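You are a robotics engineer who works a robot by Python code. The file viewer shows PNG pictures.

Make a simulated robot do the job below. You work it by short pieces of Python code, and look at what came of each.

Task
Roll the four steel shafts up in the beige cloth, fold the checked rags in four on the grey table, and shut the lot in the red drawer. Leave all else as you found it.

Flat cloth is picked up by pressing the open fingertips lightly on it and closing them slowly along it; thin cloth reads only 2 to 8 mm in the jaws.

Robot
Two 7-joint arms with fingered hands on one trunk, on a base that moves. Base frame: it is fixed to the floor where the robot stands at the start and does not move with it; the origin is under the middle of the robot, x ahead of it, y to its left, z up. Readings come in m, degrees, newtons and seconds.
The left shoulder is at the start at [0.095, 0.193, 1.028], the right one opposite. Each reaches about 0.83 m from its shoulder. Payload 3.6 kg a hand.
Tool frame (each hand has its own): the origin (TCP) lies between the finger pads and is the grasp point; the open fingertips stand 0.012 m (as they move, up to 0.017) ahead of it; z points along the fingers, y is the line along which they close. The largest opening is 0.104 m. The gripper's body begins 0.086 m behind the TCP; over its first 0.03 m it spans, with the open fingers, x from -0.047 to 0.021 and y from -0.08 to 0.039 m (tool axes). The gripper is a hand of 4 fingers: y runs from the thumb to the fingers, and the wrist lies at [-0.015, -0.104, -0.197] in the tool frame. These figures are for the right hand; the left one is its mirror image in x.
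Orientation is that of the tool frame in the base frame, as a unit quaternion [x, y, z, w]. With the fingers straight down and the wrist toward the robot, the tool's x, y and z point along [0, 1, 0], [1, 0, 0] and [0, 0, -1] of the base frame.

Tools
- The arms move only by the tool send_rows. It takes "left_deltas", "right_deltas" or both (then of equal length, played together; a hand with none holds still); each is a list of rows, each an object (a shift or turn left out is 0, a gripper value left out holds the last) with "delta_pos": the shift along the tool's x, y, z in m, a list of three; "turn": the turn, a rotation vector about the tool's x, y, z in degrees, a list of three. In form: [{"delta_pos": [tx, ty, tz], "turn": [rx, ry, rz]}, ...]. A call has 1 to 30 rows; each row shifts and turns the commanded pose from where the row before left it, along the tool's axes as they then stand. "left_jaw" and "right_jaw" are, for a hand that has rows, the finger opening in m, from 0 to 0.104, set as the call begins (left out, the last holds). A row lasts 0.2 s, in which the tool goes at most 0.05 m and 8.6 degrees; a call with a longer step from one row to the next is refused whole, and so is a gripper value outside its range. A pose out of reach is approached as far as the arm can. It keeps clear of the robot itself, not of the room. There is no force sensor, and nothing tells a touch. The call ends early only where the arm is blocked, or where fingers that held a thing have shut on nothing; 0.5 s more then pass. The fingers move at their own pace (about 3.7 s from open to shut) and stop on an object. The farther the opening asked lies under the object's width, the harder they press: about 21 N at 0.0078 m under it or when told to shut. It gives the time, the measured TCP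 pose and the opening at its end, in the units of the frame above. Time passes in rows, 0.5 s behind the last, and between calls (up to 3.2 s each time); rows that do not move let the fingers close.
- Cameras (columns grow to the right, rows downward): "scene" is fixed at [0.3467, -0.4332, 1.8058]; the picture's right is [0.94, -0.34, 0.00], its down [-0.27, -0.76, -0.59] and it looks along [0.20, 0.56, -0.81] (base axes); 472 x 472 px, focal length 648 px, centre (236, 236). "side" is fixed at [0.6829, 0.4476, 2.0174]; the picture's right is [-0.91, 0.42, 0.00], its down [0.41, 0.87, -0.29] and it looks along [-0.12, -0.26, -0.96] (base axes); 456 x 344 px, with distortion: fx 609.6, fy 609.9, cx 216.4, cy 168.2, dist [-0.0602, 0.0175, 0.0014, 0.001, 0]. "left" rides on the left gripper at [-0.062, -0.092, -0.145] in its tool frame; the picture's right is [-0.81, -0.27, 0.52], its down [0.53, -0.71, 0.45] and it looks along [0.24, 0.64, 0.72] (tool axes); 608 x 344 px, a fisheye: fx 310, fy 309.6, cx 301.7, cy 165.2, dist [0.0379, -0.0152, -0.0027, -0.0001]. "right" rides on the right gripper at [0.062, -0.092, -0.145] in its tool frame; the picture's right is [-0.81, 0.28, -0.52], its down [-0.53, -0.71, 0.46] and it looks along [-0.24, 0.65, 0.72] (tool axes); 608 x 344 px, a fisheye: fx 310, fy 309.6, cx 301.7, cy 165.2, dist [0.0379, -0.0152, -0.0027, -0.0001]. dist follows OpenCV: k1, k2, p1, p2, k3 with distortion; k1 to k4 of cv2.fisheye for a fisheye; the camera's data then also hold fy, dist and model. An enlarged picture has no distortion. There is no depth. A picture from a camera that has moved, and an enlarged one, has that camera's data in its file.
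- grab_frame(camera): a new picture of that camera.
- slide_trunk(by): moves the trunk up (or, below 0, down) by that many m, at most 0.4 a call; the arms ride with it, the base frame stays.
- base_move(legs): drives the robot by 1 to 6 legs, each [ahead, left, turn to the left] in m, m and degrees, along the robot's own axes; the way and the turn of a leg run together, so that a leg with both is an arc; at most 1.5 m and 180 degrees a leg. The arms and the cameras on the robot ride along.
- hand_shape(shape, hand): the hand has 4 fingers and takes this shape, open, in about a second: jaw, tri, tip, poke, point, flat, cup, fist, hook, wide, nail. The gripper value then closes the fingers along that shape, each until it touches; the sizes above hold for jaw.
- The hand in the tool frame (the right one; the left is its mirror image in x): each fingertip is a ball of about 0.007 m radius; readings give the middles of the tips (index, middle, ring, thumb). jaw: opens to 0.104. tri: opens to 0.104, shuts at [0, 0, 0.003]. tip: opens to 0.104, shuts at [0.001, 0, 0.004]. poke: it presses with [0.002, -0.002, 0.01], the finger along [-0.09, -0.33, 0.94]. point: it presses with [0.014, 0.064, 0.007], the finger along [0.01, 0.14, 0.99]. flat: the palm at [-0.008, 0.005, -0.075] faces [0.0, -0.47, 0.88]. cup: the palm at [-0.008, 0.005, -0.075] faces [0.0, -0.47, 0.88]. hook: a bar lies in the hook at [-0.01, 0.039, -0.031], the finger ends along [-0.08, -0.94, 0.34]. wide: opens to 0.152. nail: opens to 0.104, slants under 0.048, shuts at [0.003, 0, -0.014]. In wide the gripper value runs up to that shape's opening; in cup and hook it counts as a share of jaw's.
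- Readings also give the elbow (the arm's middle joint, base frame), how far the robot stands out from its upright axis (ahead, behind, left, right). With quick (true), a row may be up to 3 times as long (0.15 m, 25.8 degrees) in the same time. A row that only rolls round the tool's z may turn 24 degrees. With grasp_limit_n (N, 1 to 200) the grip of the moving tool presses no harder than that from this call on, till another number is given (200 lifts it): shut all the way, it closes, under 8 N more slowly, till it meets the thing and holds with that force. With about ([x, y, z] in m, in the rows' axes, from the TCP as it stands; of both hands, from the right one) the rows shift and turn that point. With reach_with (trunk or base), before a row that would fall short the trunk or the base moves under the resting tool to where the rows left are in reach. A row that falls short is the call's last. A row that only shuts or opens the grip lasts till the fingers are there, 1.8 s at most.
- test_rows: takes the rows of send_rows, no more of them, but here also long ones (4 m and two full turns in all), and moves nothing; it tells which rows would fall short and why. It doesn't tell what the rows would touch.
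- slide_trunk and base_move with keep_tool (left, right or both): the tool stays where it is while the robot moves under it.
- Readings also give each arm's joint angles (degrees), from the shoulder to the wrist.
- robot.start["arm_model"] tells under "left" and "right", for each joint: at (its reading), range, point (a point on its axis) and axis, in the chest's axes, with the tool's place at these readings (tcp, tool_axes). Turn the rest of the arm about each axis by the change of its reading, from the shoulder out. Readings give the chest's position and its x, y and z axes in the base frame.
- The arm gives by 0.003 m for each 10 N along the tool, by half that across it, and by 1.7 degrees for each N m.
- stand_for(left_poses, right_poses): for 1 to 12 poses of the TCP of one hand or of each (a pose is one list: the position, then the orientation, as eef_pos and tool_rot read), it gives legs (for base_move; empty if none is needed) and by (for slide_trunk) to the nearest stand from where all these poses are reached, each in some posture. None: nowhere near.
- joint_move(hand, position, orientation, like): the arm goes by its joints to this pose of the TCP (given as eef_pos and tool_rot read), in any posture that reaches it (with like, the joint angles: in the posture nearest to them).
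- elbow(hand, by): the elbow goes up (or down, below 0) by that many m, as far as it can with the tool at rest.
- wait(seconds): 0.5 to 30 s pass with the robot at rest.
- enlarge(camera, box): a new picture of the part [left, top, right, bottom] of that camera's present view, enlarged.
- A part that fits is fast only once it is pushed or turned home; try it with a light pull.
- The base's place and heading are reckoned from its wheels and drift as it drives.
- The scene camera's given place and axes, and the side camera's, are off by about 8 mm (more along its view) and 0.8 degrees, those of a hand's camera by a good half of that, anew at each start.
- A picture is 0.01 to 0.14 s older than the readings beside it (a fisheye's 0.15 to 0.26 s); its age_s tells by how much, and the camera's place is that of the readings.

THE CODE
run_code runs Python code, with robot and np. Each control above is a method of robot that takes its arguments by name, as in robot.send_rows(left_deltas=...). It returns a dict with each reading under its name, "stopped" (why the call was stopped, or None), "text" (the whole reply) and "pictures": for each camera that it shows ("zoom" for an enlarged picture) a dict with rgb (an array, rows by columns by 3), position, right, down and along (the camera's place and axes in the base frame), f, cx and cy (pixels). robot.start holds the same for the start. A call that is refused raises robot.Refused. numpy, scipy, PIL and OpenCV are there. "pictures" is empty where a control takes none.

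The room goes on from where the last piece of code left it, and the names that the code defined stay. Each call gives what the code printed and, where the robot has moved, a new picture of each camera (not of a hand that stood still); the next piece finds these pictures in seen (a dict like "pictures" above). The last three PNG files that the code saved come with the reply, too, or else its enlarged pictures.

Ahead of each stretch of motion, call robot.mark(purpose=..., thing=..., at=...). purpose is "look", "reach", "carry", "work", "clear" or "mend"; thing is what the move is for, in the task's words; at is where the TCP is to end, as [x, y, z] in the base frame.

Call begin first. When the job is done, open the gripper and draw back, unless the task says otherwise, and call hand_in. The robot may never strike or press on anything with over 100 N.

Request:
begin()

```text
The code runs in /workdir/runs/start0.
time: 0.0
left_eef_pos: [0.4156, 0.3279, 0.9514]
left_tool_rot: [0.708, 0.706, 0.0, 0.001]
left_opening: 0.1037
left_shape: jaw
left_fingertips: [[-0.0055, 0.0581, 0.0037], [0.0117, 0.0585, 0.0042], [0.0282, 0.0595, -0.0005], [0.0003, -0.0589, 0.0024]]
left_joint angles: [48.7, 78.5, 22.9, 133.9, 80.9, -95.5, 38.8]
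left_elbow: [0.132, 0.501, 0.984]
right_eef_pos: [0.4648, -0.103, 0.9189]
right_tool_rot: [0.707, 0.707, 0.0, 0.0]
right_opening: 0.1037
right_shape: jaw
right_fingertips: [[0.0058, 0.0581, 0.0025], [-0.0109, 0.0585, 0.0043], [-0.0282, 0.0585, 0.0], [-0.0003, -0.0593, 0.0017]]
right_joint angles: [129.6, 46.2, -73.5, 133.9, -112.7, 99.2, -97.5]
right_elbow: [0.33, -0.398, 1.05]
trunk travel left (down, up): [-0.256, 0.28]
robot x, y, heading: [-0.0, -0.0021, -0.1]
stands out: [0.54, 0.29, 0.57, 0.47]
chest position: [0.0787, 0.0, 1.0402]
chest axes: [[0.8043, 0.0, -0.5942], [0.0, 1.0, 0.0], [0.5942, 0.0, 0.8043]]
at 0 s; pictures: scene, right, left, side
```

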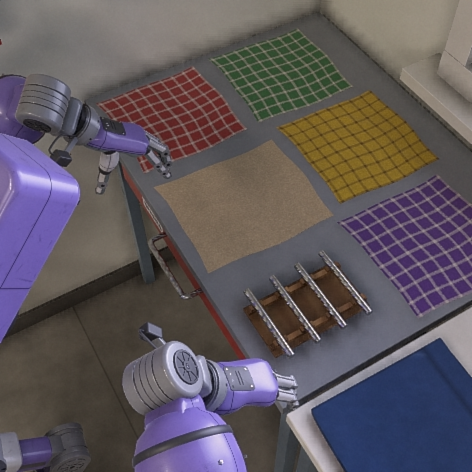

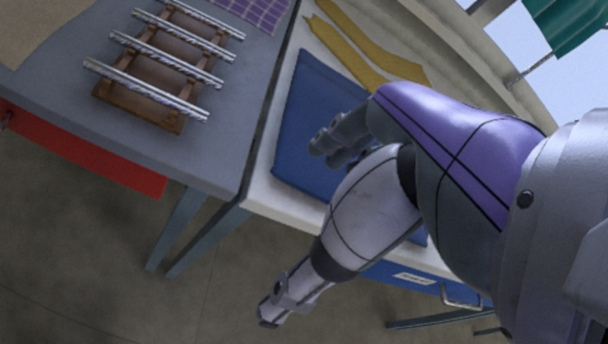

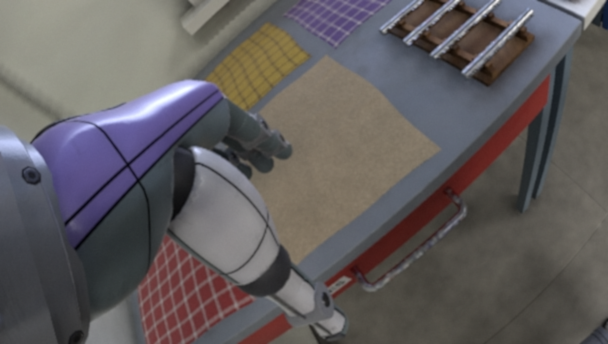

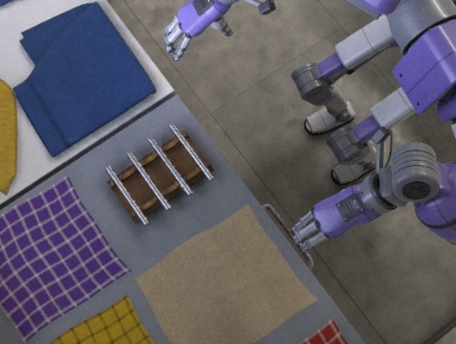

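```python
import numpy as np, cv2
from PIL import Image
s=robot.start
print(s.keys())
for k,v in s['pictures'].items():
    print(k,{a:(b if a!='rgb' else b.shape) for a,b in v.items()})
print(s['arm_model'])
print(s['text'])
def save(img,name,sc=1):
    im=Image.fromarray(img)
    if sc!=1: im=im.resize((int(im.width*sc),int(im.height*sc)),Image.BICUBIC)
    im.save(name)
save(s['pictures']['scene']['rgb'],'a.png',2.5)
save(s['pictures']['side']['rgb'],'b.png',2.5)
```

```text
dict_keys(['stopped', 'text', 'time', 'left_eef_pos', 'left_tool_rot', 'left_opening', 'left_shape', 'left_fingertips', 'left_joint angles', 'left_elbow', 'right_eef_pos', 'right_tool_rot', 'right_opening', 'right_shape', 'right_fingertips', 'right_joint angles', 'right_elbow', 'trunk travel left (down, up)', 'robot x, y, heading', 'stands out', 'chest position', 'chest axes', 'pictures', 'arm_model'])
scene {'position': array([ 0.3467, -0.4332,  1.8058]), 'right': array([ 0.9403, -0.3404,  0.    ]), 'down': array([-0.2742, -0.7574, -0.5926]), 'along': array([ 0.2017,  0.5572, -0.8055]), 'f': 648.4, 'cx': 236.0, 'cy': 236.0, 'age_s': 0.033, 'rgb': (472, 472, 3)}
right {'position': array([ 0.373 , -0.0414,  1.0635]), 'right': array([ 0.2749, -0.8116,  0.5156]), 'down': array([-0.7133, -0.5317, -0.4567]), 'along': array([ 0.6448, -0.2422, -0.7249]), 'f': 310.0, 'cx': 301.7, 'cy': 165.2, 'fy': 309.6, 'dist': array([ 0.0379, -0.0152, -0.0027, -0.0001]), 'model': 'fisheye', 'age_s': 0.188, 'rgb': (344, 608, 3)}
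left {'position': array([0.324 , 0.2655, 1.0965]), 'right': array([-0.2756, -0.8098, -0.518 ]), 'down': array([-0.7119,  0.5341, -0.4561]), 'along': array([ 0.6459,  0.243 , -0.7236]), 'f': 310.0, 'cx': 301.7, 'cy': 165.2, 'fy': 309.6, 'dist': array([ 0.0379, -0.0152, -0.0027, -0.0001]), 'model': 'fisheye', 'age_s': 0.212, 'rgb': (344, 608, 3)}
side {'position': array([0.6829, 0.4476, 2.0174]), 'right': array([-0.9057,  0.4239,  0.    ]), 'down': array([ 0.4054,  0.8661, -0.2924]), 'along': array([-0.1239, -0.2648, -0.9563]), 'f': 609.6, 'cx': 216.4, 'cy': 168.2, 'fy': 609.9, 'dist': array([-0.0602,  0.0175,  0.0014,  0.001 ,  0.    ]), 'model': 'radial', 'age_s': 0.034, 'rgb': (344, 456, 3)}
{'left': {'at': [48.73, 78.5, 22.93, 133.88, 80.92, -95.49, 38.78], 'range': [[-66.0, 170.0], [-23.0, 147.0], [-147.0, 147.0], [2.0, 144.0], [-164.0, 164.0], [-115.0, 115.0], [-172.0, 172.0]], 'point': [[0.02, 0.1246, 0.0], [0.02, 0.1926, 0.0], [0.034, 0.2843, -0.0123], [0.0761, 0.5006, -0.0135], [0.0974, 0.4653, 0.0739], [0.1223, 0.3433, 0.225], [0.1751, 0.3432, 0.2095]], 'axis': [[0.0, -1.0, 0.0], [0.6596, 0.0, 0.7516], [-0.1498, -0.9799, 0.1315], [0.9353, -0.1836, -0.3025], [-0.1272, 0.6233, -0.7716], [-0.1785, -0.7796, -0.6003], [-0.9591, 0.0015, 0.2832]], 'slides': [False, False, False, False, False, False, False], 'tcp': [0.3237, 0.3279, 0.1288], 'tool_axes': [[0.0014, 1.0, -0.0004], [0.8034, -0.0009, 0.5955], [0.5955, -0.0012, -0.8034]]}, 'right': {'at': [129.63, 46.16, -73.49, 133.92, -112.73, 99.18, -97.48], 'range': [[-66.0, 170.0], [-23.0, 147.0], [-147.0, 147.0], [2.0, 144.0], [-164.0, 164.0], [-115.0, 115.0], [-172.0, 172.0]], 'point': [[0.02, -0.1246, 0.0], [0.02, -0.1926, 0.0], [0.0699, -0.2601, 0.0413], [0.1967, -0.3983, 0.1571], [0.2042, -0.3098, 0.1953], [0.1813, -0.1181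, 0.2283], [0.234, -0.1181, 0.2127]], 'axis': [[0.0, -1.0, 0.0], [0.6378, 0.0, -0.7702], [0.5335, -0.7212, 0.4418], [-0.7693, -0.1969, 0.6077], [-0.117, 0.9787, 0.1689], [-0.2819, 0.1303, -0.9506], [0.9587, 0.0007, -0.2843]], 'slides': [False, False, False, False, False, False, False], 'tcp': [0.3826, -0.103, 0.1319], 'tool_axes': [[-0.0006, 1.0, 0.0002], [0.804, 0.0004, 0.5946], [0.5946, 0.0006, -0.804]]}}
time: 0.0
left_eef_pos: [0.4156, 0.3279, 0.9514]
left_tool_rot: [0.708, 0.706, 0.0, 0.001]
left_opening: 0.1037
left_shape: jaw
left_fingertips: [[-0.0055, 0.0581, 0.0037], [0.0117, 0.0585, 0.0042], [0.0282, 0.0595, -0.0005], [0.0003, -0.0589, 0.0024]]
left_joint angles: [48.7, 78.5, 22.9, 133.9, 80.9, -95.5, 38.8]
left_elbow: [0.132, 0.501, 0.984]
right_eef_pos: [0.4648, -0.103, 0.9189]
right_tool_rot: [0.707, 0.707, 0.0, 0.0]
right_opening: 0.1037
right_shape: jaw
right_fingertips: [[0.0058, 0.0581, 0.0025], [-0.0109, 0.0585, 0.0043], [-0.0282, 0.0585, 0.0], [-0.0003, -0.0593, 0.0017]]
right_joint angles: [129.6, 46.2, -73.5, 133.9, -112.7, 99.2, -97.5]
right_elbow: [0.33, -0.398, 1.05]
trunk travel left (down, up): [-0.256, 0.28]
robot x, y, heading: [-0.0, -0.0021, -0.1]
stands out: [0.54, 0.29, 0.57, 0.47]
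chest position: [0.0787, 0.0, 1.0402]
chest axes: [[0.8043, 0.0, -0.5942], [0.0, 1.0, 0.0], [0.5942, 0.0, 0.8043]]
at 0 s; pictures: a.png, b.png
```

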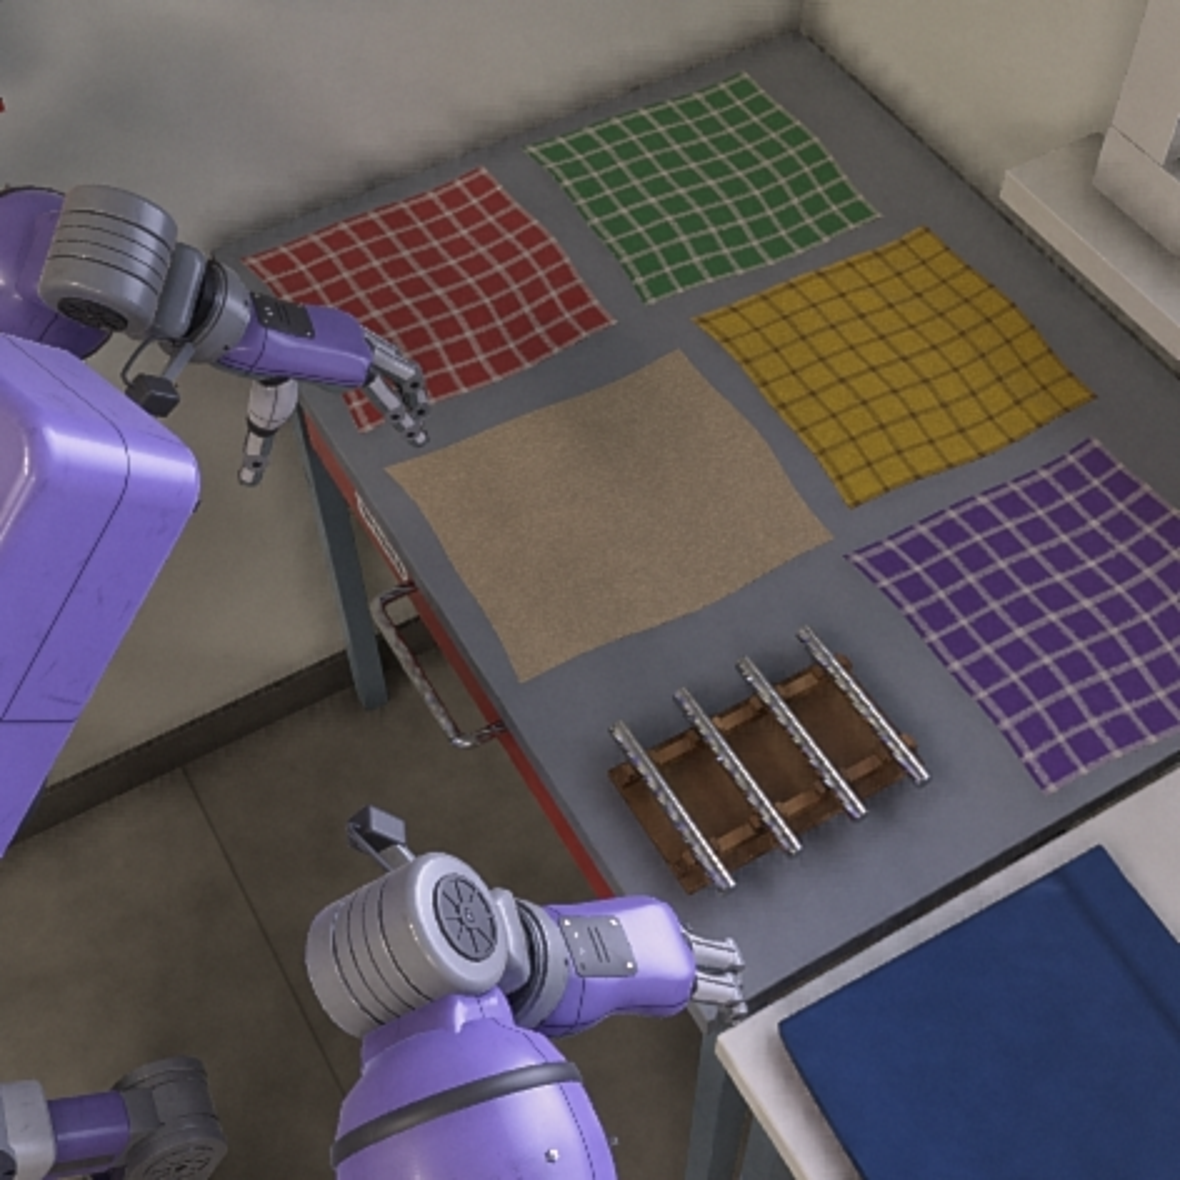

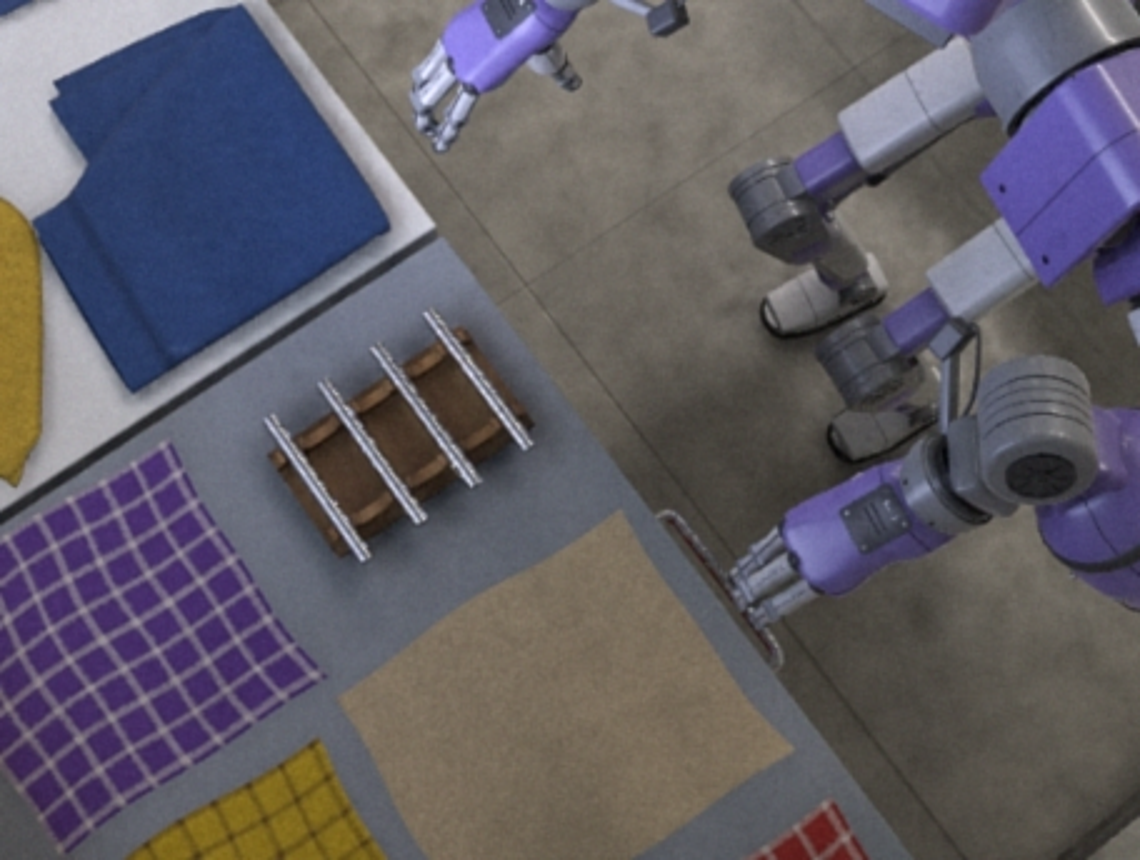

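```python
from scipy.spatial.transform import Rotation as Rot
from scipy.optimize import least_squares
def ray(cam,u,v):
    fx=cam['f']; fy=cam.get('fy',fx) or fx
    K=np.array([[fx,0,cam['cx']],[0,fy,cam['cy']],[0,0,1.]])
    m=cam.get('model')
    p=np.array([[[u,v]]],float)
    if m=='fisheye':
        x,y=cv2.fisheye.undistortPoints(p,K,np.array(cam['dist'],float))[0,0]
    elif m=='radial':
        x,y=cv2.undistortPoints(p,K,np.array(cam['dist'],float))[0,0]
    else:
        x,y=(u-cam['cx'])/fx,(v-cam['cy'])/fy
    d=x*np.array(cam['right'])+y*np.array(cam['down'])+np.array(cam['along'])
    return np.array(cam['position'],float),d/np.linalg.norm(d)
def proj(cam,P):
    P=np.atleast_2d(np.array(P,float))-np.array(cam['position'])
    X=np.stack([P@cam['right'],P@cam['down'],P@cam['along']],1)
    fx=cam['f']; fy=cam.get('fy',fx) or fx
    m=cam.get('model')
    if m=='fisheye':
        r=np.hypot(X[:,0],X[:,1]); th=np.arctan2(r,X[:,2]); k=cam['dist']
        td=th*(1+k[0]*th**2+k[1]*th**4+k[2]*th**6+k[3]*th**8)
        sc=td/np.maximum(r,1e-9)
        return np.stack([fx*X[:,0]*sc+cam['cx'],fy*X[:,1]*sc+cam['cy']],1)
    x=X[:,0]/X[:,2]; y=X[:,1]/X[:,2]
    if m=='radial':
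        k1,k2,p1,p2,k3=cam['dist']; r2=x*x+y*y; c=1+k1*r2+k2*r2**2+k3*r2**3
        x,y=x*c+2*p1*x*y+p2*(r2+2*x*x), y*c+p1*(r2+2*y*y)+2*p2*x*y
    return np.stack([fx*x+cam['cx'],fy*y+cam['cy']],1)
def onz(cam,u,v,z):
    o,d=ray(cam,u,v); return o+d*(z-o[2])/d[2]
def tri(obs):
    A=np.zeros((3,3));b=np.zeros(3);rs=[]
    for cam,u,v in obs:
        o,d=ray(cam,u,v); M=np.eye(3)-np.outer(d,d); A+=M; b+=M@o; rs.append((o,M))
    p=np.linalg.solve(A,b)
    return p,[round(float(np.linalg.norm(M@(p-o))),4) for o,M in rs]
np.set_printoptions(precision=4,suppress=True,linewidth=150)
P0=s['pictures']
sc,sd,lf,rt=P0['scene'],P0['side'],P0['left'],P0['right']
k=2.5
def q(u,v): return (u+.5)/k-.5,(v+.5)/k-.5
pairs={'beige NR':((522,683),(621,511)),'beige FR':((833,538),(340,698)),'beige NL':((385,468),(795,749)),
'purple NL':((846,556),(325,677)),'purple NR':((1047,793),(169,442)),'yel NR':((853,507),(318,739)),'red NR':((362,432),(831,801)),
's1L':((617,727),(528,445)),'s1R':((728,886),(428,313)),'s4L':((803,631),(365,557)),'s4R':((924,781),(269,418)),
'handle R':((461,745),(668,514))}
for n,(a,b) in pairs.items():
    print(n,*tri([(sc,*q(*a)),(sd,*q(*b))]))
z1=robot.enlarge(camera='scene',box=[230,235,390,375])
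z2=robot.enlarge(camera='left',box=[300,130,520,330])
z3=robot.enlarge(camera='right',box=[60,0,270,150])
for z in (z1,z2,z3): print({a:(b if a!='rgb' else b.shape) for a,b in z['pictures']['zoom'].items()})
```

```text
beige NR [0.5105 0.2039 0.802 ] [0.0121, 0.0121]
beige FR [0.7795 0.2457 0.8071] [0.0137, 0.0137]
beige NL [0.4715 0.4349 0.8084] [0.0115, 0.0115]
purple NL [0.7828 0.2259 0.8067] [0.0125, 0.0125]
purple NR [ 0.8263 -0.0108  0.8032] [0.0131, 0.0131]
yel NR [0.8074 0.268  0.808 ] [0.0135, 0.0135]
red NR [0.4644 0.482  0.8055] [0.0117, 0.0117]
s1L [0.5578 0.128  0.8295] [0.011, 0.011]
s1R [ 0.5844 -0.0117  0.8286] [0.0105, 0.0105]
s4L [0.714  0.157  0.8316] [0.011, 0.011]
s4R [0.7405 0.0156 0.8285] [0.0118, 0.0118]
handle R [0.4624 0.2103 0.7305] [0.0103, 0.0103]
{'position': array([ 0.3467, -0.4332,  1.8058]), 'right': array([ 0.9403, -0.3404,  0.    ]), 'down': array([-0.2742, -0.7574, -0.5926]), 'along': array([ 0.2017,  0.5572, -0.8055]), 'f': 1912.8, 'cx': 17.7, 'cy': 32.4, 'age_s': 0.033, 'rgb': (472, 472, 3)}
{'position': array([0.324 , 0.2655, 1.0965]), 'right': array([-0.2756, -0.8098, -0.518 ]), 'down': array([-0.7119,  0.5341, -0.4561]), 'along': array([ 0.6459,  0.243 , -0.7236]), 'f': 643.7, 'cx': 3.6, 'cy': 118.9, 'age_s': 0.212, 'rgb': (608, 608, 3)}
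{'position': array([ 0.373 , -0.0414,  1.0635]), 'right': array([ 0.2749, -0.8116,  0.5156]), 'down': array([-0.7133, -0.5317, -0.4567]), 'along': array([ 0.6448, -0.2422, -0.7249]), 'f': 610.5, 'cx': 670.6, 'cy': 548.3, 'age_s': 0.188, 'rgb': (608, 608, 3)}
at 0 s; pictures: 002_zoom.png, 003_zoom.png, 004_zoom.png
```

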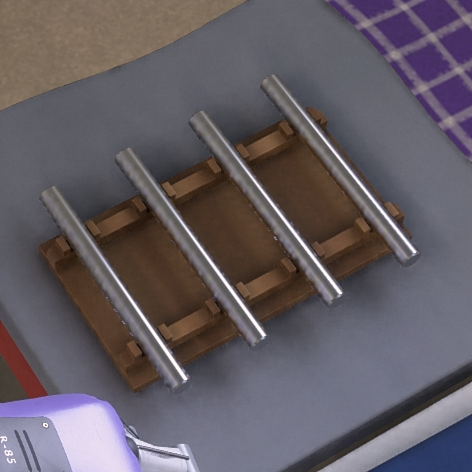

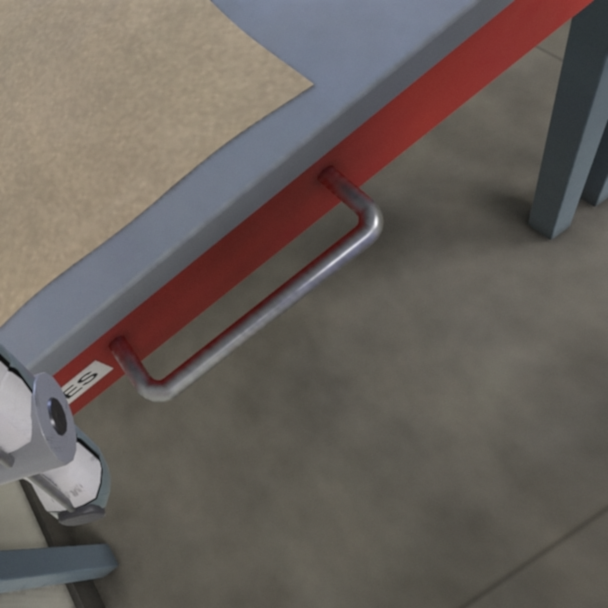

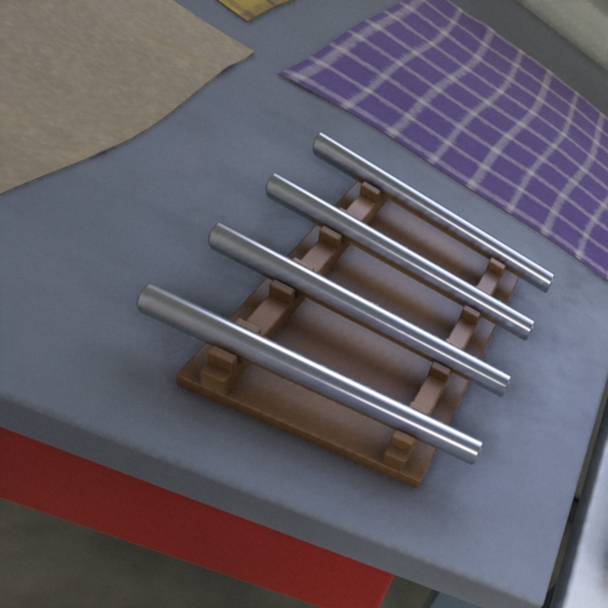

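```python
def zoom(camn,box):
    return robot.enlarge(camera=camn,box=[int(b) for b in box])['pictures']['zoom']
def mosaic(camn,base,n=3,region=None):
    """hi-res pinhole picture of a fixed camera, n-fold"""
    H,W=base['rgb'].shape[:2]
    f=base['f']*n; cx=base['cx']*n; cy=base['cy']*n
    out=np.zeros((H*n,W*n,3),np.uint8)
    step=max(W,H)//n
    x0,y0,x1,y1=region if region else (0,0,W,H)
    def starts(a,b,L):
        m=max(1,int(np.ceil((b-a)/(step-4))))
        return [int(min(max(0,v),L-step)) for v in (np.linspace(a,b-step,m) if m>1 else [(a+b-step)/2])]
    for t in starts(y0,y1,H):
        for l in starts(x0,x1,W):
            z=zoom(camn,[l,t,l+step,t+step])
            sx=f/z['f']
            M=np.array([[sx,0,cx-sx*z['cx']+0.5*sx-0.5],[0,sx,cy-sx*z['cy']+0.5*sx-0.5]])
            w=cv2.warpAffine(z['rgb'],M,(W*n,H*n),flags=cv2.INTER_LINEAR)
            m=cv2.warpAffine(np.full(z['rgb'].shape[:2],255,np.uint8),M,(W*n,H*n))>254
            out[m]=w[m]
    c={k_:base[k_] for k_ in('position','right','down','along')}
    c.update(f=f,cx=cx,cy=cy,rgb=out)
    return c
SC0=mosaic('scene',sc,3); SD0=mosaic('side',sd,3)
save(SC0['rgb'],'a.png'); save(SD0['rgb'],'b.png')
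```

```text
at 0 s; pictures: a.png, b.png
```

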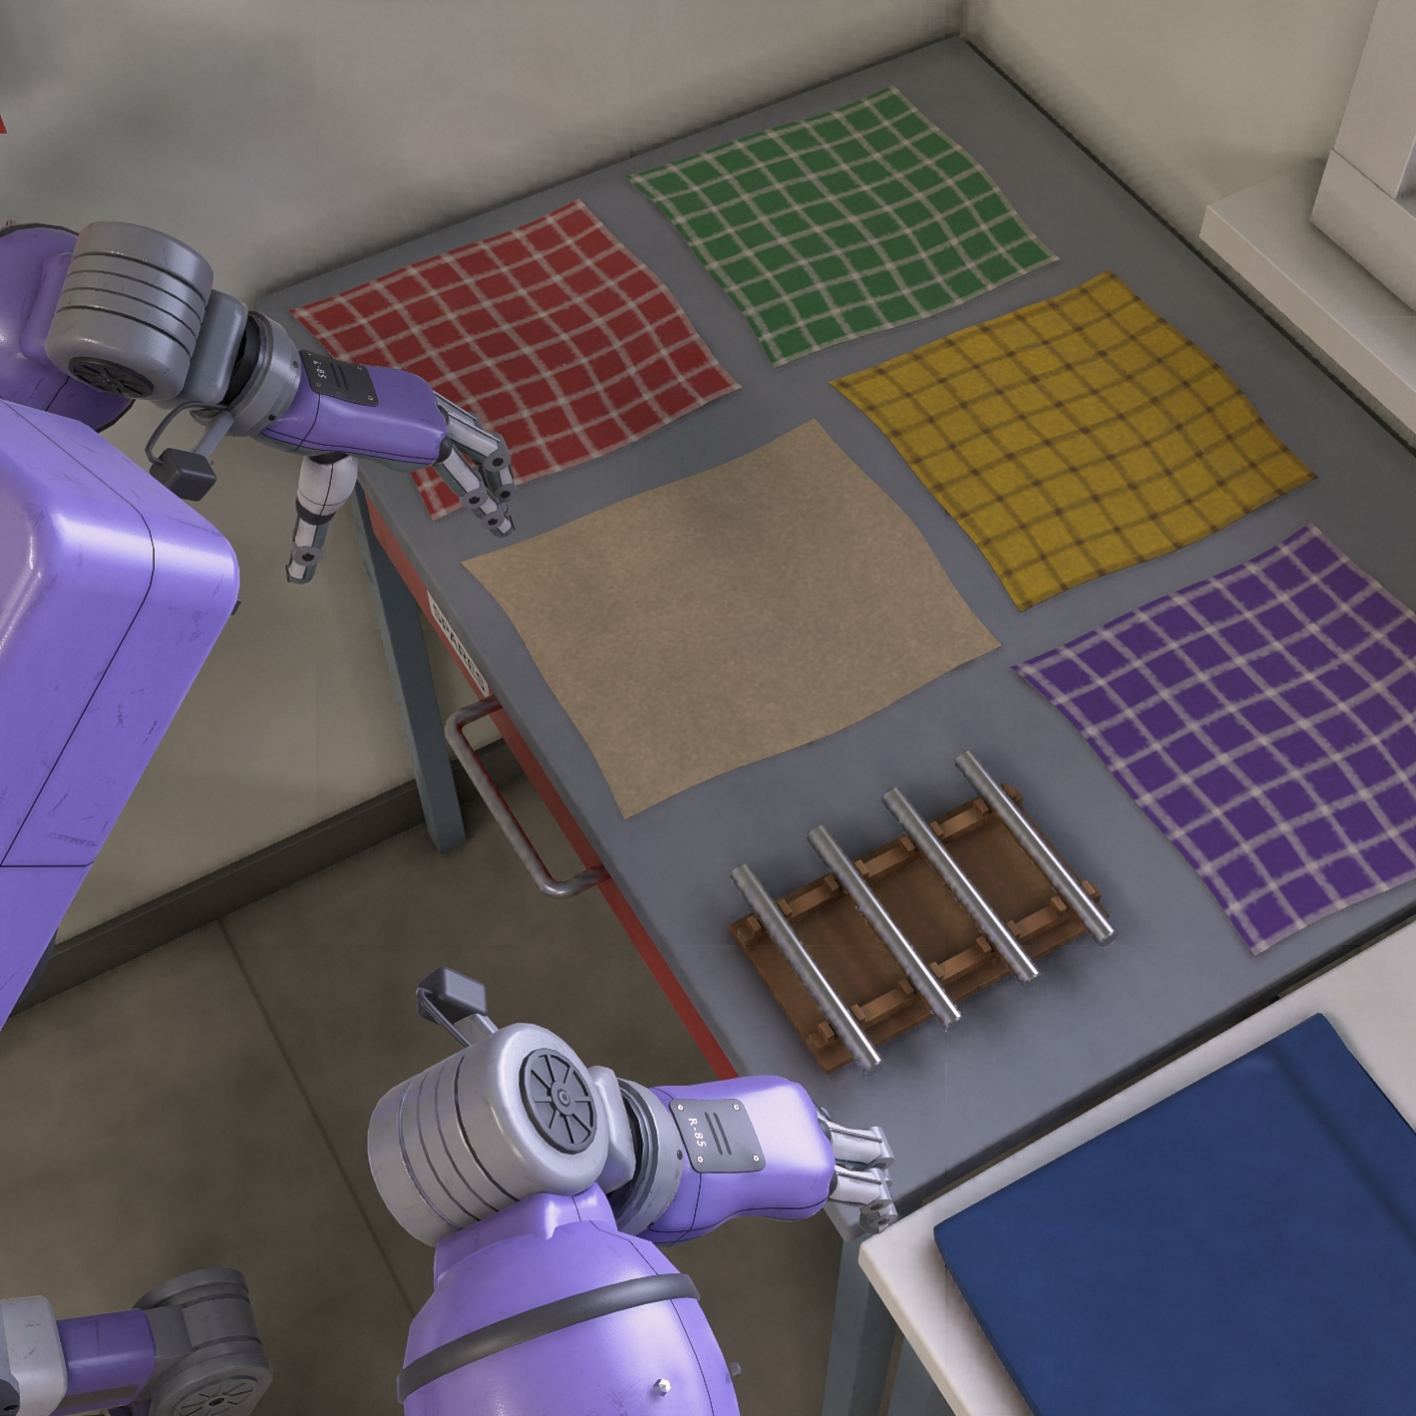

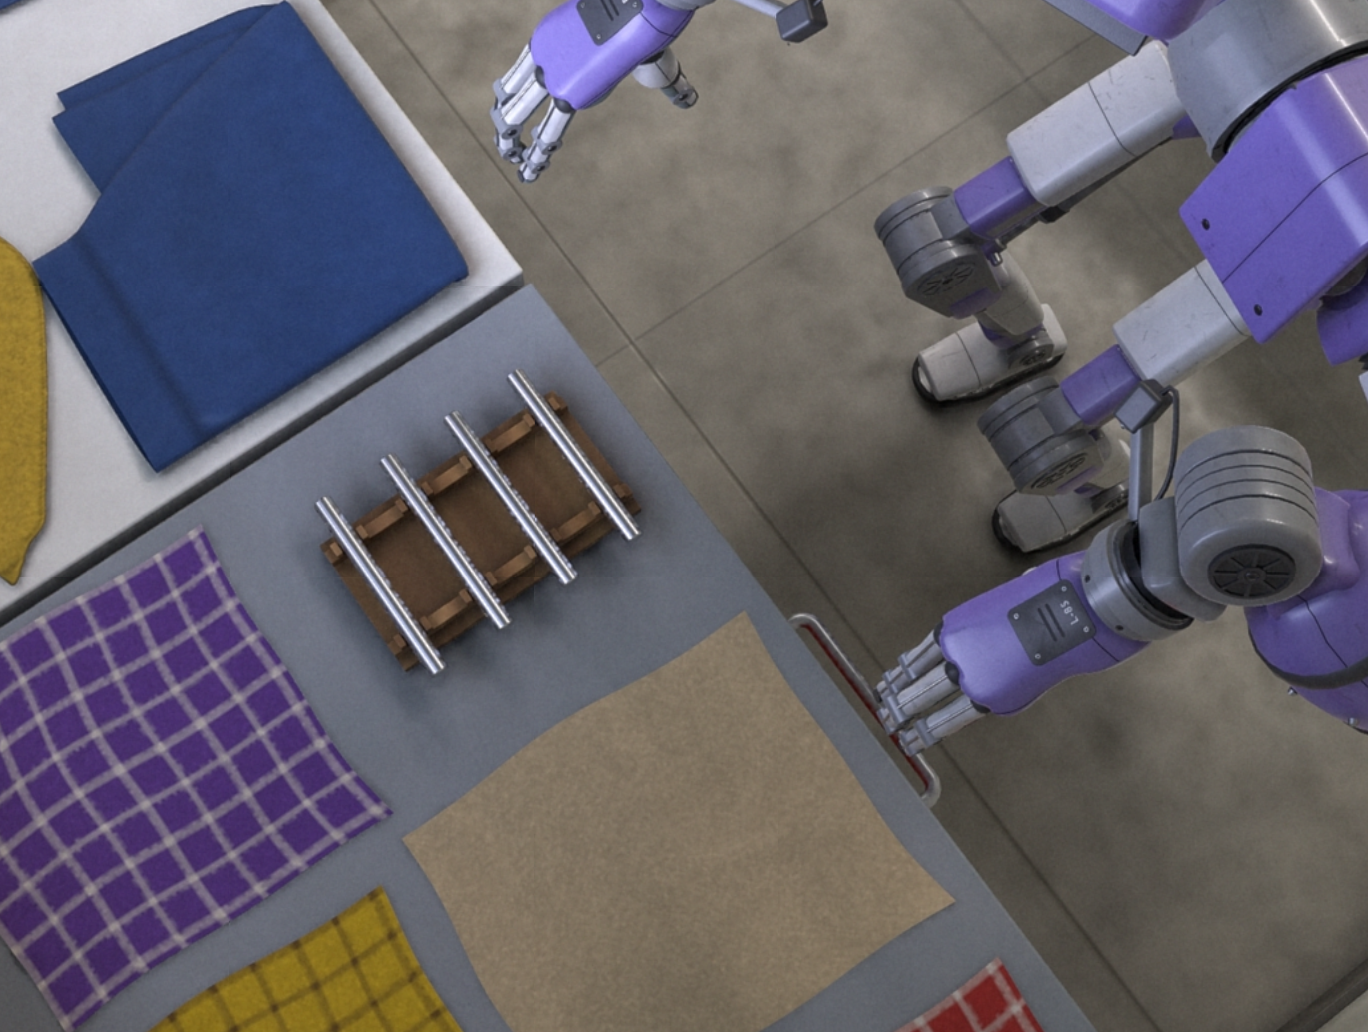

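```python
ZL1=zoom('left',[250,0,460,190]); ZL2=zoom('left',[370,0,600,200]); ZR1=zoom('right',[0,0,300,230])
save(ZL1['rgb'],'a.png',2); save(ZL2['rgb'],'b.png',2); save(ZR1['rgb'],'c.png',2)
```

```text
at 0 s; pictures: a.png, b.png, c.png
```

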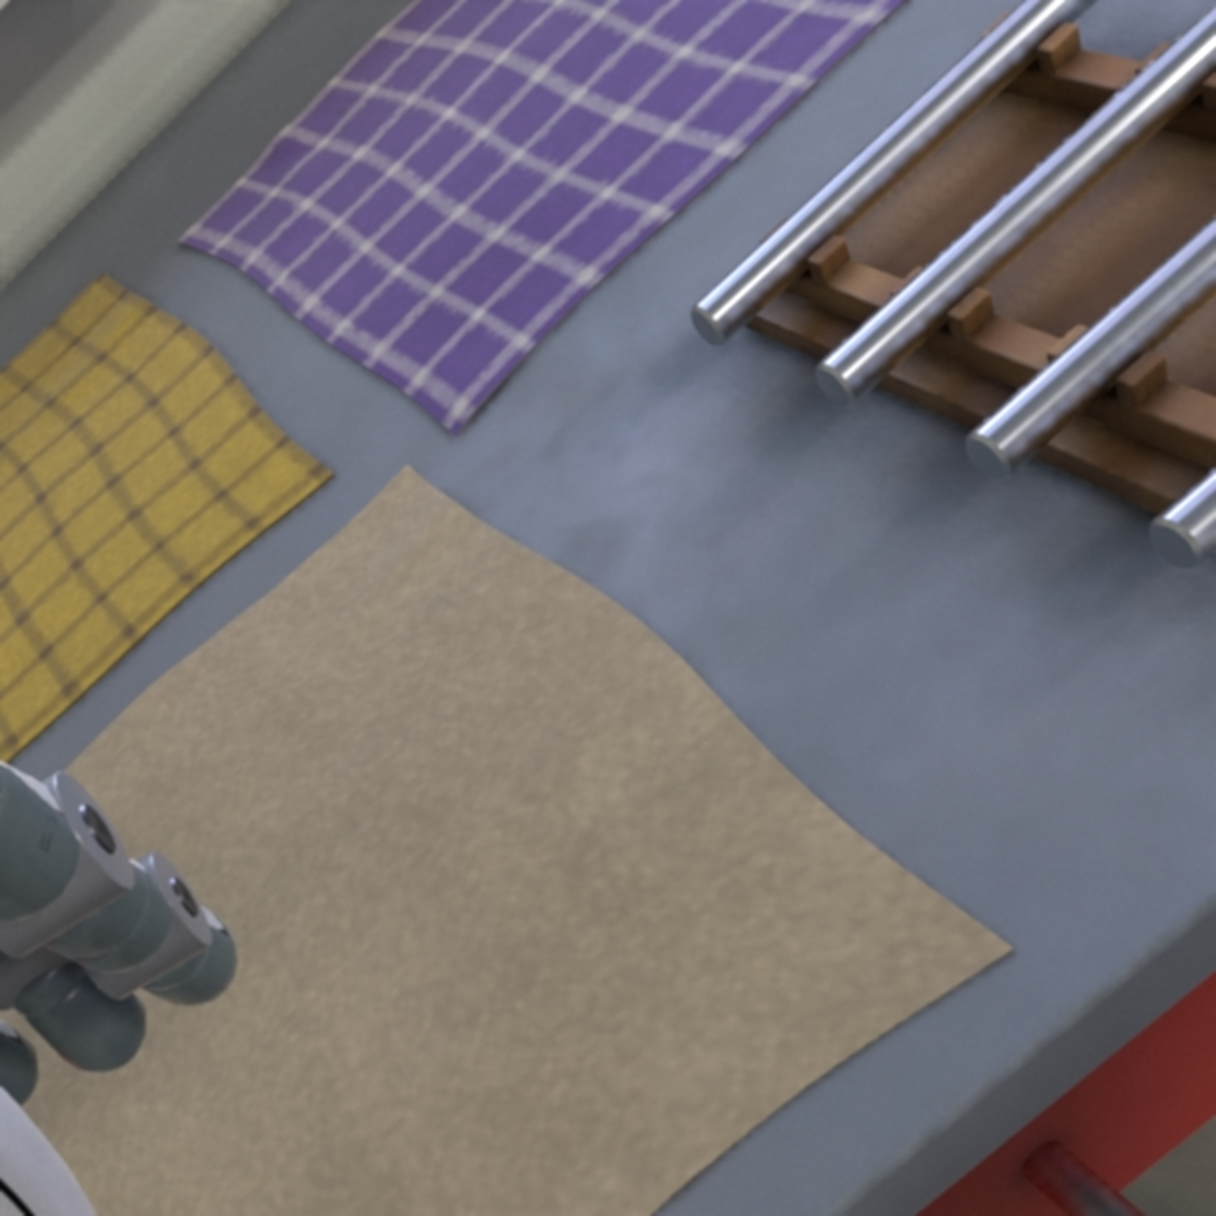

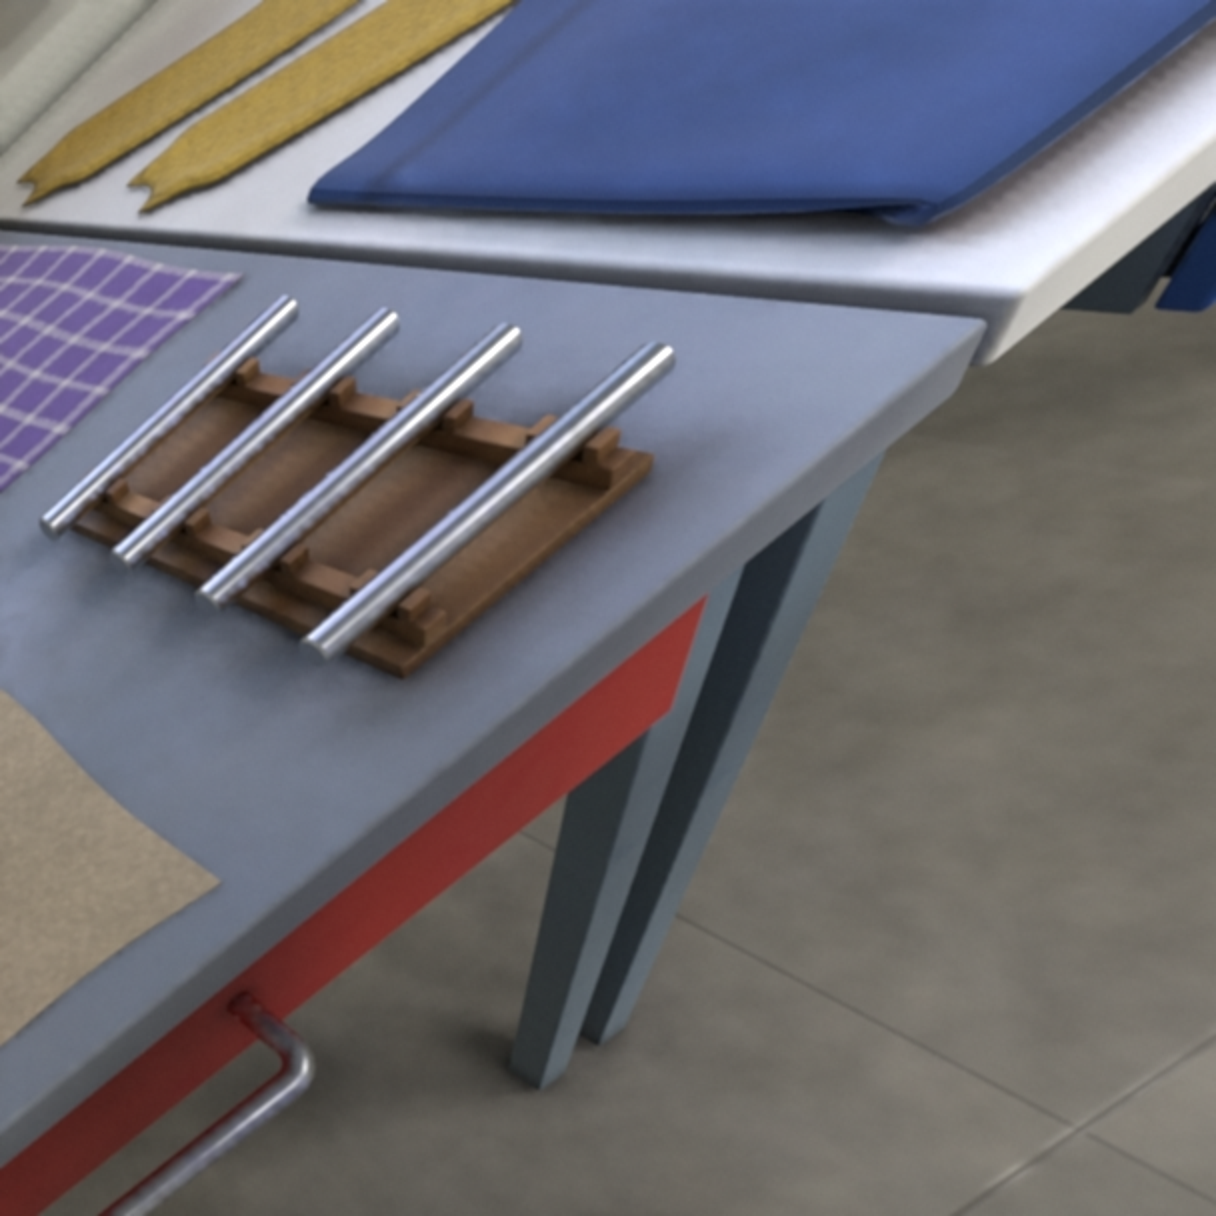

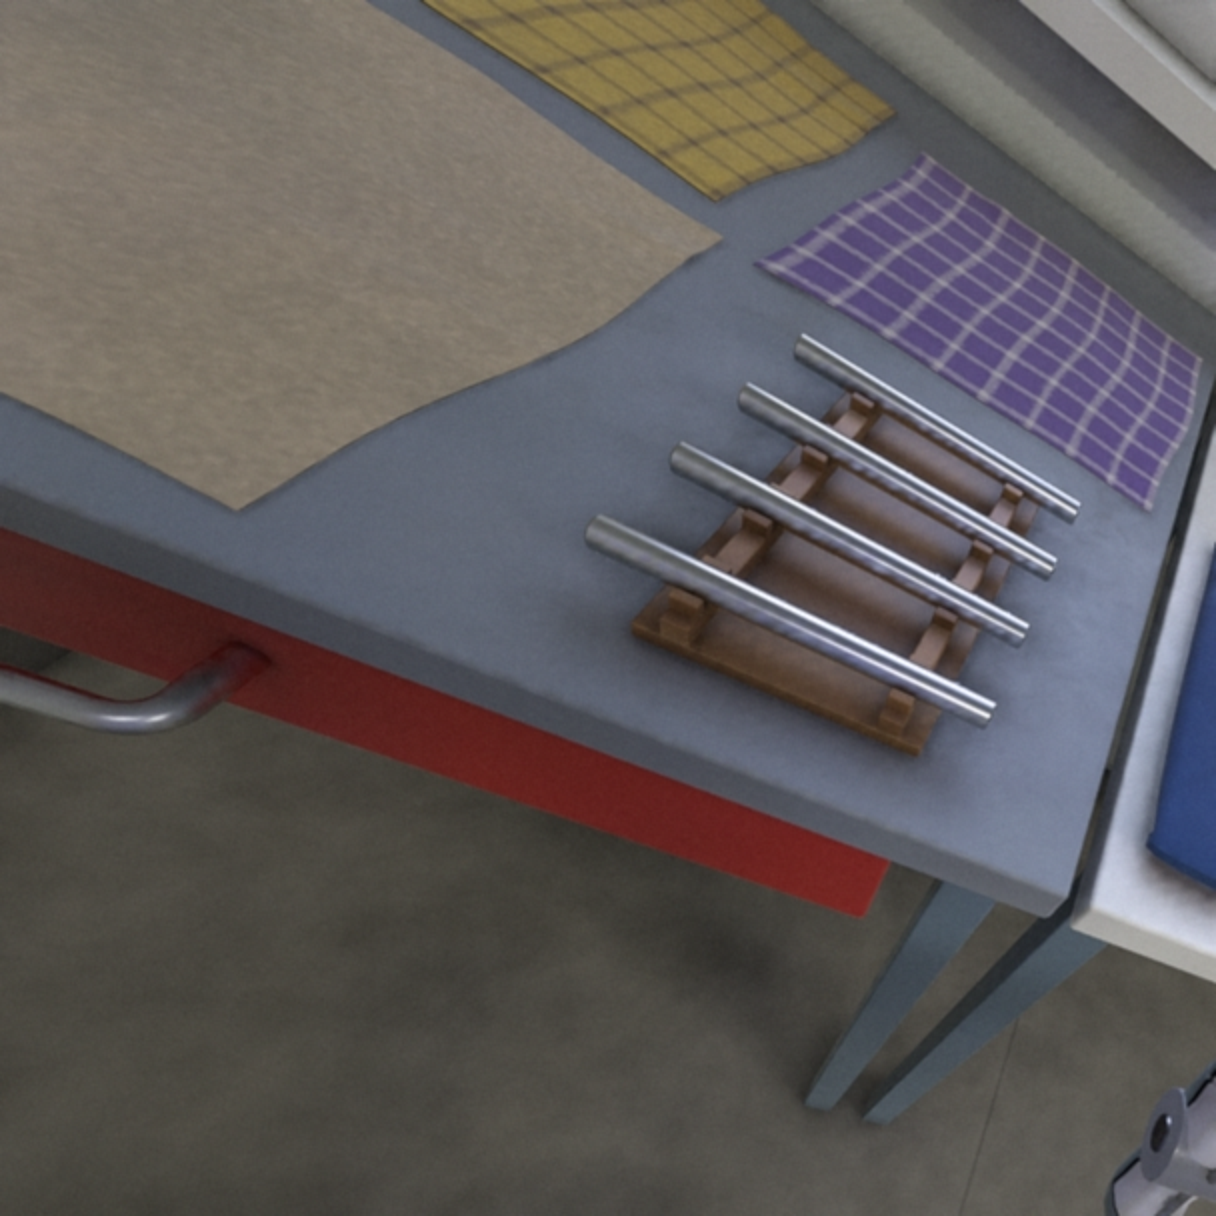

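```python
def pose(r,h):
    return np.array(r[h+'_eef_pos'],float),Rot.from_quat(r[h+'_tool_rot'])
CAL={n:np.zeros(6) for n in('scene','side','left','right')}
def fix(cam,name,cal=None):
    c=(cal or CAL)[name]
    R=np.stack([cam['right'],cam['down'],cam['along']],1).astype(float)
    U,_,Vt=np.linalg.svd(R); R=U@Vt
    R2=R@Rot.from_rotvec(c[3:]).as_matrix()
    o=dict(cam); o['position']=np.array(cam['position'])+R@c[:3]
    o['right'],o['down'],o['along']=R2[:,0],R2[:,1],R2[:,2]
    return o
V={'SC':(SC0,'scene',1),'SD':(SD0,'side',1),'L1':(ZL1,'left',2),'L2':(ZL2,'left',2),'R1':(ZR1,'right',2)}
OBS={
'bNR':dict(SC=(626,819),SD=(745,611),L1=(1015,949),L2=(221,882),R1=(238,511)),
'bFR':dict(SC=(1001,646),SD=(403,838),L1=(408,464),R1=(724,238)),
'bNL':dict(SC=(461,563),SD=(956,902)),
'pNL':dict(SC=(1011,667),SD=(392,815),L1=(455,436),R1=(754,264)),
'pNR':dict(SC=(1256,956),SD=(201,524),L2=(243,274),R1=(1151,510)),
'pFL':dict(SC=(1311,523),L1=(178,242),R1=(923,153)),
'yNR':dict(SC=(1023,611),SD=(383,886),L1=(334,474),R1=(716,202)),
'yFR':dict(SC=(1317,477),L1=(105,276),R1=(896,113)),
'rNR':dict(SC=(434,520),SD=(999,957)),
's1L':dict(SC=(739,871),SD=(634,535),L1=(1177,541),L2=(316,649),R1=(594,531)),
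's1R':dict(SC=(873,1064),SD=(514,374),L2=(662,352),R1=(990,713)),
's2L':dict(SC=(817,832),SD=(569,579),L1=(988,453),L2=(208,597),R1=(677,457)),
's2R':dict(SC=(952,1020),SD=(452,415),L2=(511,333),R1=(1022,634)),
's3L':dict(SC=(891,794),SD=(503,624),L1=(836,381),L2=(121,557),R1=(745,395)),
's3R':dict(SC=(1031,977),SD=(388,458),L2=(390,317),R1=(1052,568)),
's4L':dict(SC=(963,757),SD=(438,669),L1=(709,324),L2=(49,527),R1=(801,346)),
's4R':dict(SC=(1106,937),SD=(323,501),L2=(290,303),R1=(1076,512)),
'floorX':dict(SD=(636,343),L2=(1076,1128)),
'Lthumb':dict(SC=(299,572)),'Lindex':dict(SC=(503,526),L1=(197,962)),'Lmid':dict(L1=(100,1027)),
'Rthumb':dict(SD=(685,98)),'Rindex':dict(SD=(528,174)),
}
pl,Rl=pose(s,'left'); pr,Rr=pose(s,'right')
KNOWN={'Lthumb':pl+Rl.apply(s['left_fingertips'][3]),'Lindex':pl+Rl.apply(s['left_fingertips'][0]),'Lmid':pl+Rl.apply(s['left_fingertips'][1]),
'Rthumb':pr+Rr.apply(s['right_fingertips'][3]),'Rindex':pr+Rr.apply(s['right_fingertips'][0])}
KSIG={}
PLANE={'bNR','bFR','bNL','pNL','pNR','pFL','yNR','yFR','rNR'}
def bundle(zprior=None,verbose=True):
    names=list(OBS); cn=list(CAL)
    x0=[np.zeros(24),[0.805]]
    for n in names:
        if n in KNOWN: x0.append(KNOWN[n])
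        else: x0.append(tri([(V[v][0],u[0]/V[v][2],u[1]/V[v][2]) for v,u in OBS[n].items()])[0])
    x0=np.concatenate(x0)
    def res(x,det=False):
        cal={c:x[6*i:6*i+6] for i,c in enumerate(cn)}; r=[]; D={}
        for c in cn:
            sp,sr=(0.006,0.009) if c in('scene','side') else (0.003,0.005)
            r+=list(cal[c][:3]/sp)+list(cal[c][3:]/sr)
        cams={v:fix(V[v][0],V[v][1],cal) for v in V}
        for i,n in enumerate(names):
            P=x[25+3*i:28+3*i]
            for v,u in OBS[n].items():
                e=proj(cams[v],P)[0]*V[v][2]-np.array(u); r+=list(e/2.0); D[n,v]=e
            if n in KNOWN: r+=list((P-KNOWN[n])/KSIG.get(n,0.0015))
            if n in PLANE: r.append((P[2]-x[24])/0.0007)
            if n.startswith('floor'): r.append(P[2]/0.003)
        if zprior: r.append((x[24]-zprior[0])/zprior[1])
        return D if det else np.array(r)
    o=least_squares(res,x0,loss='soft_l1',x_scale=0.01)
    for i,c in enumerate(cn): CAL[c]=o.x[6*i:6*i+6]
    PT={n:o.x[25+3*i:28+3*i] for i,n in enumerate(names)}
    if verbose:
        D=res(o.x,True)
        print('cost',o.cost,'z',o.x[24],'+-',np.sqrt(np.linalg.inv(o.jac.T@o.jac)[24,24]))
        for c in cn: print(c,CAL[c][:3],np.degrees(CAL[c][3:]))
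        for n in names: print(n,PT[n],{v:np.round(D[n,v],1).tolist() for v in OBS[n]})
    return PT,o.x[24]
PT,ZC=bundle()
```

```text
cost 21.780095177554323 z 0.7820437691912854 +- 0.0022300904891781165
scene [ 0.0016  0.0038 -0.0001] [-0.2096 -0.9102  0.073 ]
side [ 0.0064  0.0017 -0.0079] [-0.2945 -0.5574  0.0695]
left [ 0.0018 -0.0002  0.0035] [-0.1776 -0.0454  0.3952]
right [ 0.0006  0.0011 -0.0029] [-0.1597  0.0638 -0.1103]
bNR [0.5049 0.2084 0.7818] {'SC': [-0.8, 0.0], 'SD': [-1.3, -0.9], 'L1': [-1.5, -1.0], 'L2': [1.0, -0.2], 'R1': [-1.1, 1.4]}
bFR [0.7823 0.2528 0.7828] {'SC': [0.8, -0.6], 'SD': [-1.6, 0.6], 'L1': [1.0, 1.3], 'R1': [-0.5, 0.9]}
bNL [0.4636 0.4472 0.7819] {'SC': [0.3, -0.9], 'SD': [0.3, -0.7]}
pNL [0.7814 0.2352 0.7819] {'SC': [0.6, -0.5], 'SD': [0.7, -0.7], 'L1': [-0.4, -0.5], 'R1': [-0.4, 0.3]}
pNR [ 0.8267 -0.0104  0.7822] {'SC': [-0.5, -1.0], 'SD': [-0.9, 1.5], 'L2': [0.7, -0.1], 'R1': [0.1, 2.0]}
pFL [1.0291 0.2784 0.7821] {'SC': [0.2, -0.1], 'L1': [0.4, 0.3], 'R1': [0.2, -0.5]}
yNR [0.8071 0.2755 0.7821] {'SC': [-1.6, 0.2], 'SD': [-2.6, -0.4], 'L1': [-0.4, 0.0], 'R1': [-0.3, 0.3]}
yFR [1.0537 0.3151 0.7818] {'SC': [-1.4, 0.6], 'L1': [-1.1, -0.8], 'R1': [0.9, -0.1]}
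rNR [0.4553 0.4911 0.7821] {'SC': [-0.5, 0.3], 'SD': [-0.5, 0.3]}
s1L [0.5542 0.1344 0.8069] {'SC': [0.6, -0.6], 'SD': [0.4, 1.8], 'L1': [1.2, -0.6], 'L2': [-0.6, 1.8], 'R1': [0.2, -0.5]}
s1R [ 0.5804 -0.0114  0.8092] {'SC': [0.2, 1.2], 'SD': [0.5, -1.9], 'L2': [-1.0, -0.6], 'R1': [-0.9, 0.2]}
s2L [0.6076 0.1444 0.8069] {'SC': [-0.1, -0.5], 'SD': [0.9, 2.3], 'L1': [0.9, -0.6], 'L2': [0.1, 3.9], 'R1': [1.4, -1.4]}
s2R [ 0.6327 -0.0009  0.809 ] {'SC': [-0.1, 0.9], 'SD': [0.6, -0.7], 'L2': [-0.4, 0.2], 'R1': [0.4, -0.6]}
s3L [0.6604 0.1542 0.8074] {'SC': [0.4, -0.4], 'SD': [2.2, 1.6], 'L1': [0.1, -1.2], 'L2': [0.5, 2.8], 'R1': [0.6, -0.0]}
s3R [0.6862 0.0087 0.8084] {'SC': [-0.3, 1.5], 'SD': [0.1, -1.1], 'L2': [-0.7, 0.3], 'R1': [0.1, -0.9]}
s4L [0.7133 0.1642 0.8069] {'SC': [0.9, 0.2], 'SD': [1.8, 2.3], 'L1': [-0.0, -1.2], 'L2': [0.4, 0.5], 'R1': [-0.6, 0.6]}
s4R [0.7391 0.0186 0.8082] {'SC': [0.5, -0.0], 'SD': [0.5, -1.1], 'L2': [0.1, 1.1], 'R1': [0.6, -1.0]}
floorX [ 0.371  -0.2937  0.0005] {'SD': [-1.3, 0.2], 'L2': [0.1, 0.7]}
Lthumb [0.3553 0.3282 0.9487] {'SC': [1.0, -0.6]}
Lindex [0.4745 0.3218 0.9479] {'SC': [-0.6, 0.6], 'L1': [-0.2, 0.1]}
Lmid [0.4748 0.3393 0.9479] {'L1': [0.1, 0.2]}
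Rthumb [ 0.405  -0.1027  0.917 ] {'SD': [-0.8, -0.4]}
Rindex [ 0.5234 -0.0967  0.9161] {'SD': [0.3, -0.9]}
at 0 s; pictures: none, as the robot has not moved
```

```python
ZT=0.781
S=fix(SC0,'scene'); D=fix(SD0,'side')
for n,(c,u) in dict(FLc=(S,(257,298)),BLc=(S,(961,37)),back=(S,(1416,463)),FRc=(D,(533,284)),front=(D,(1092,1030)),front2=(D,(780,610)),rightedge=(D,(0,627))).items():
    print(n,onz(c,*u,ZT))
A=onz(D,533,284,ZT);B=onz(D,1092,1030,ZT)
print(np.degrees(np.arctan2(*(B-A)[1::-1]))-90)
a=onz(S,961,37,ZT);b=onz(S,1416,463,ZT);print(np.degrees(np.arctan2(*(a-b)[1::-1]))-90)
```

```text
FLc [0.3852 0.7615 0.781 ]
BLc [1.0284 0.877  0.781 ]
back [1.1281 0.3036 0.781 ]
FRc [ 0.5378 -0.0798  0.781 ]
front [0.4217 0.5575 0.781 ]
front2 [0.4819 0.2189 0.781 ]
rightedge [ 0.9802 -0.0013  0.781 ]
10.32549861277532
9.864047148420852
at 0 s; pictures: none, as the robot has not moved
```

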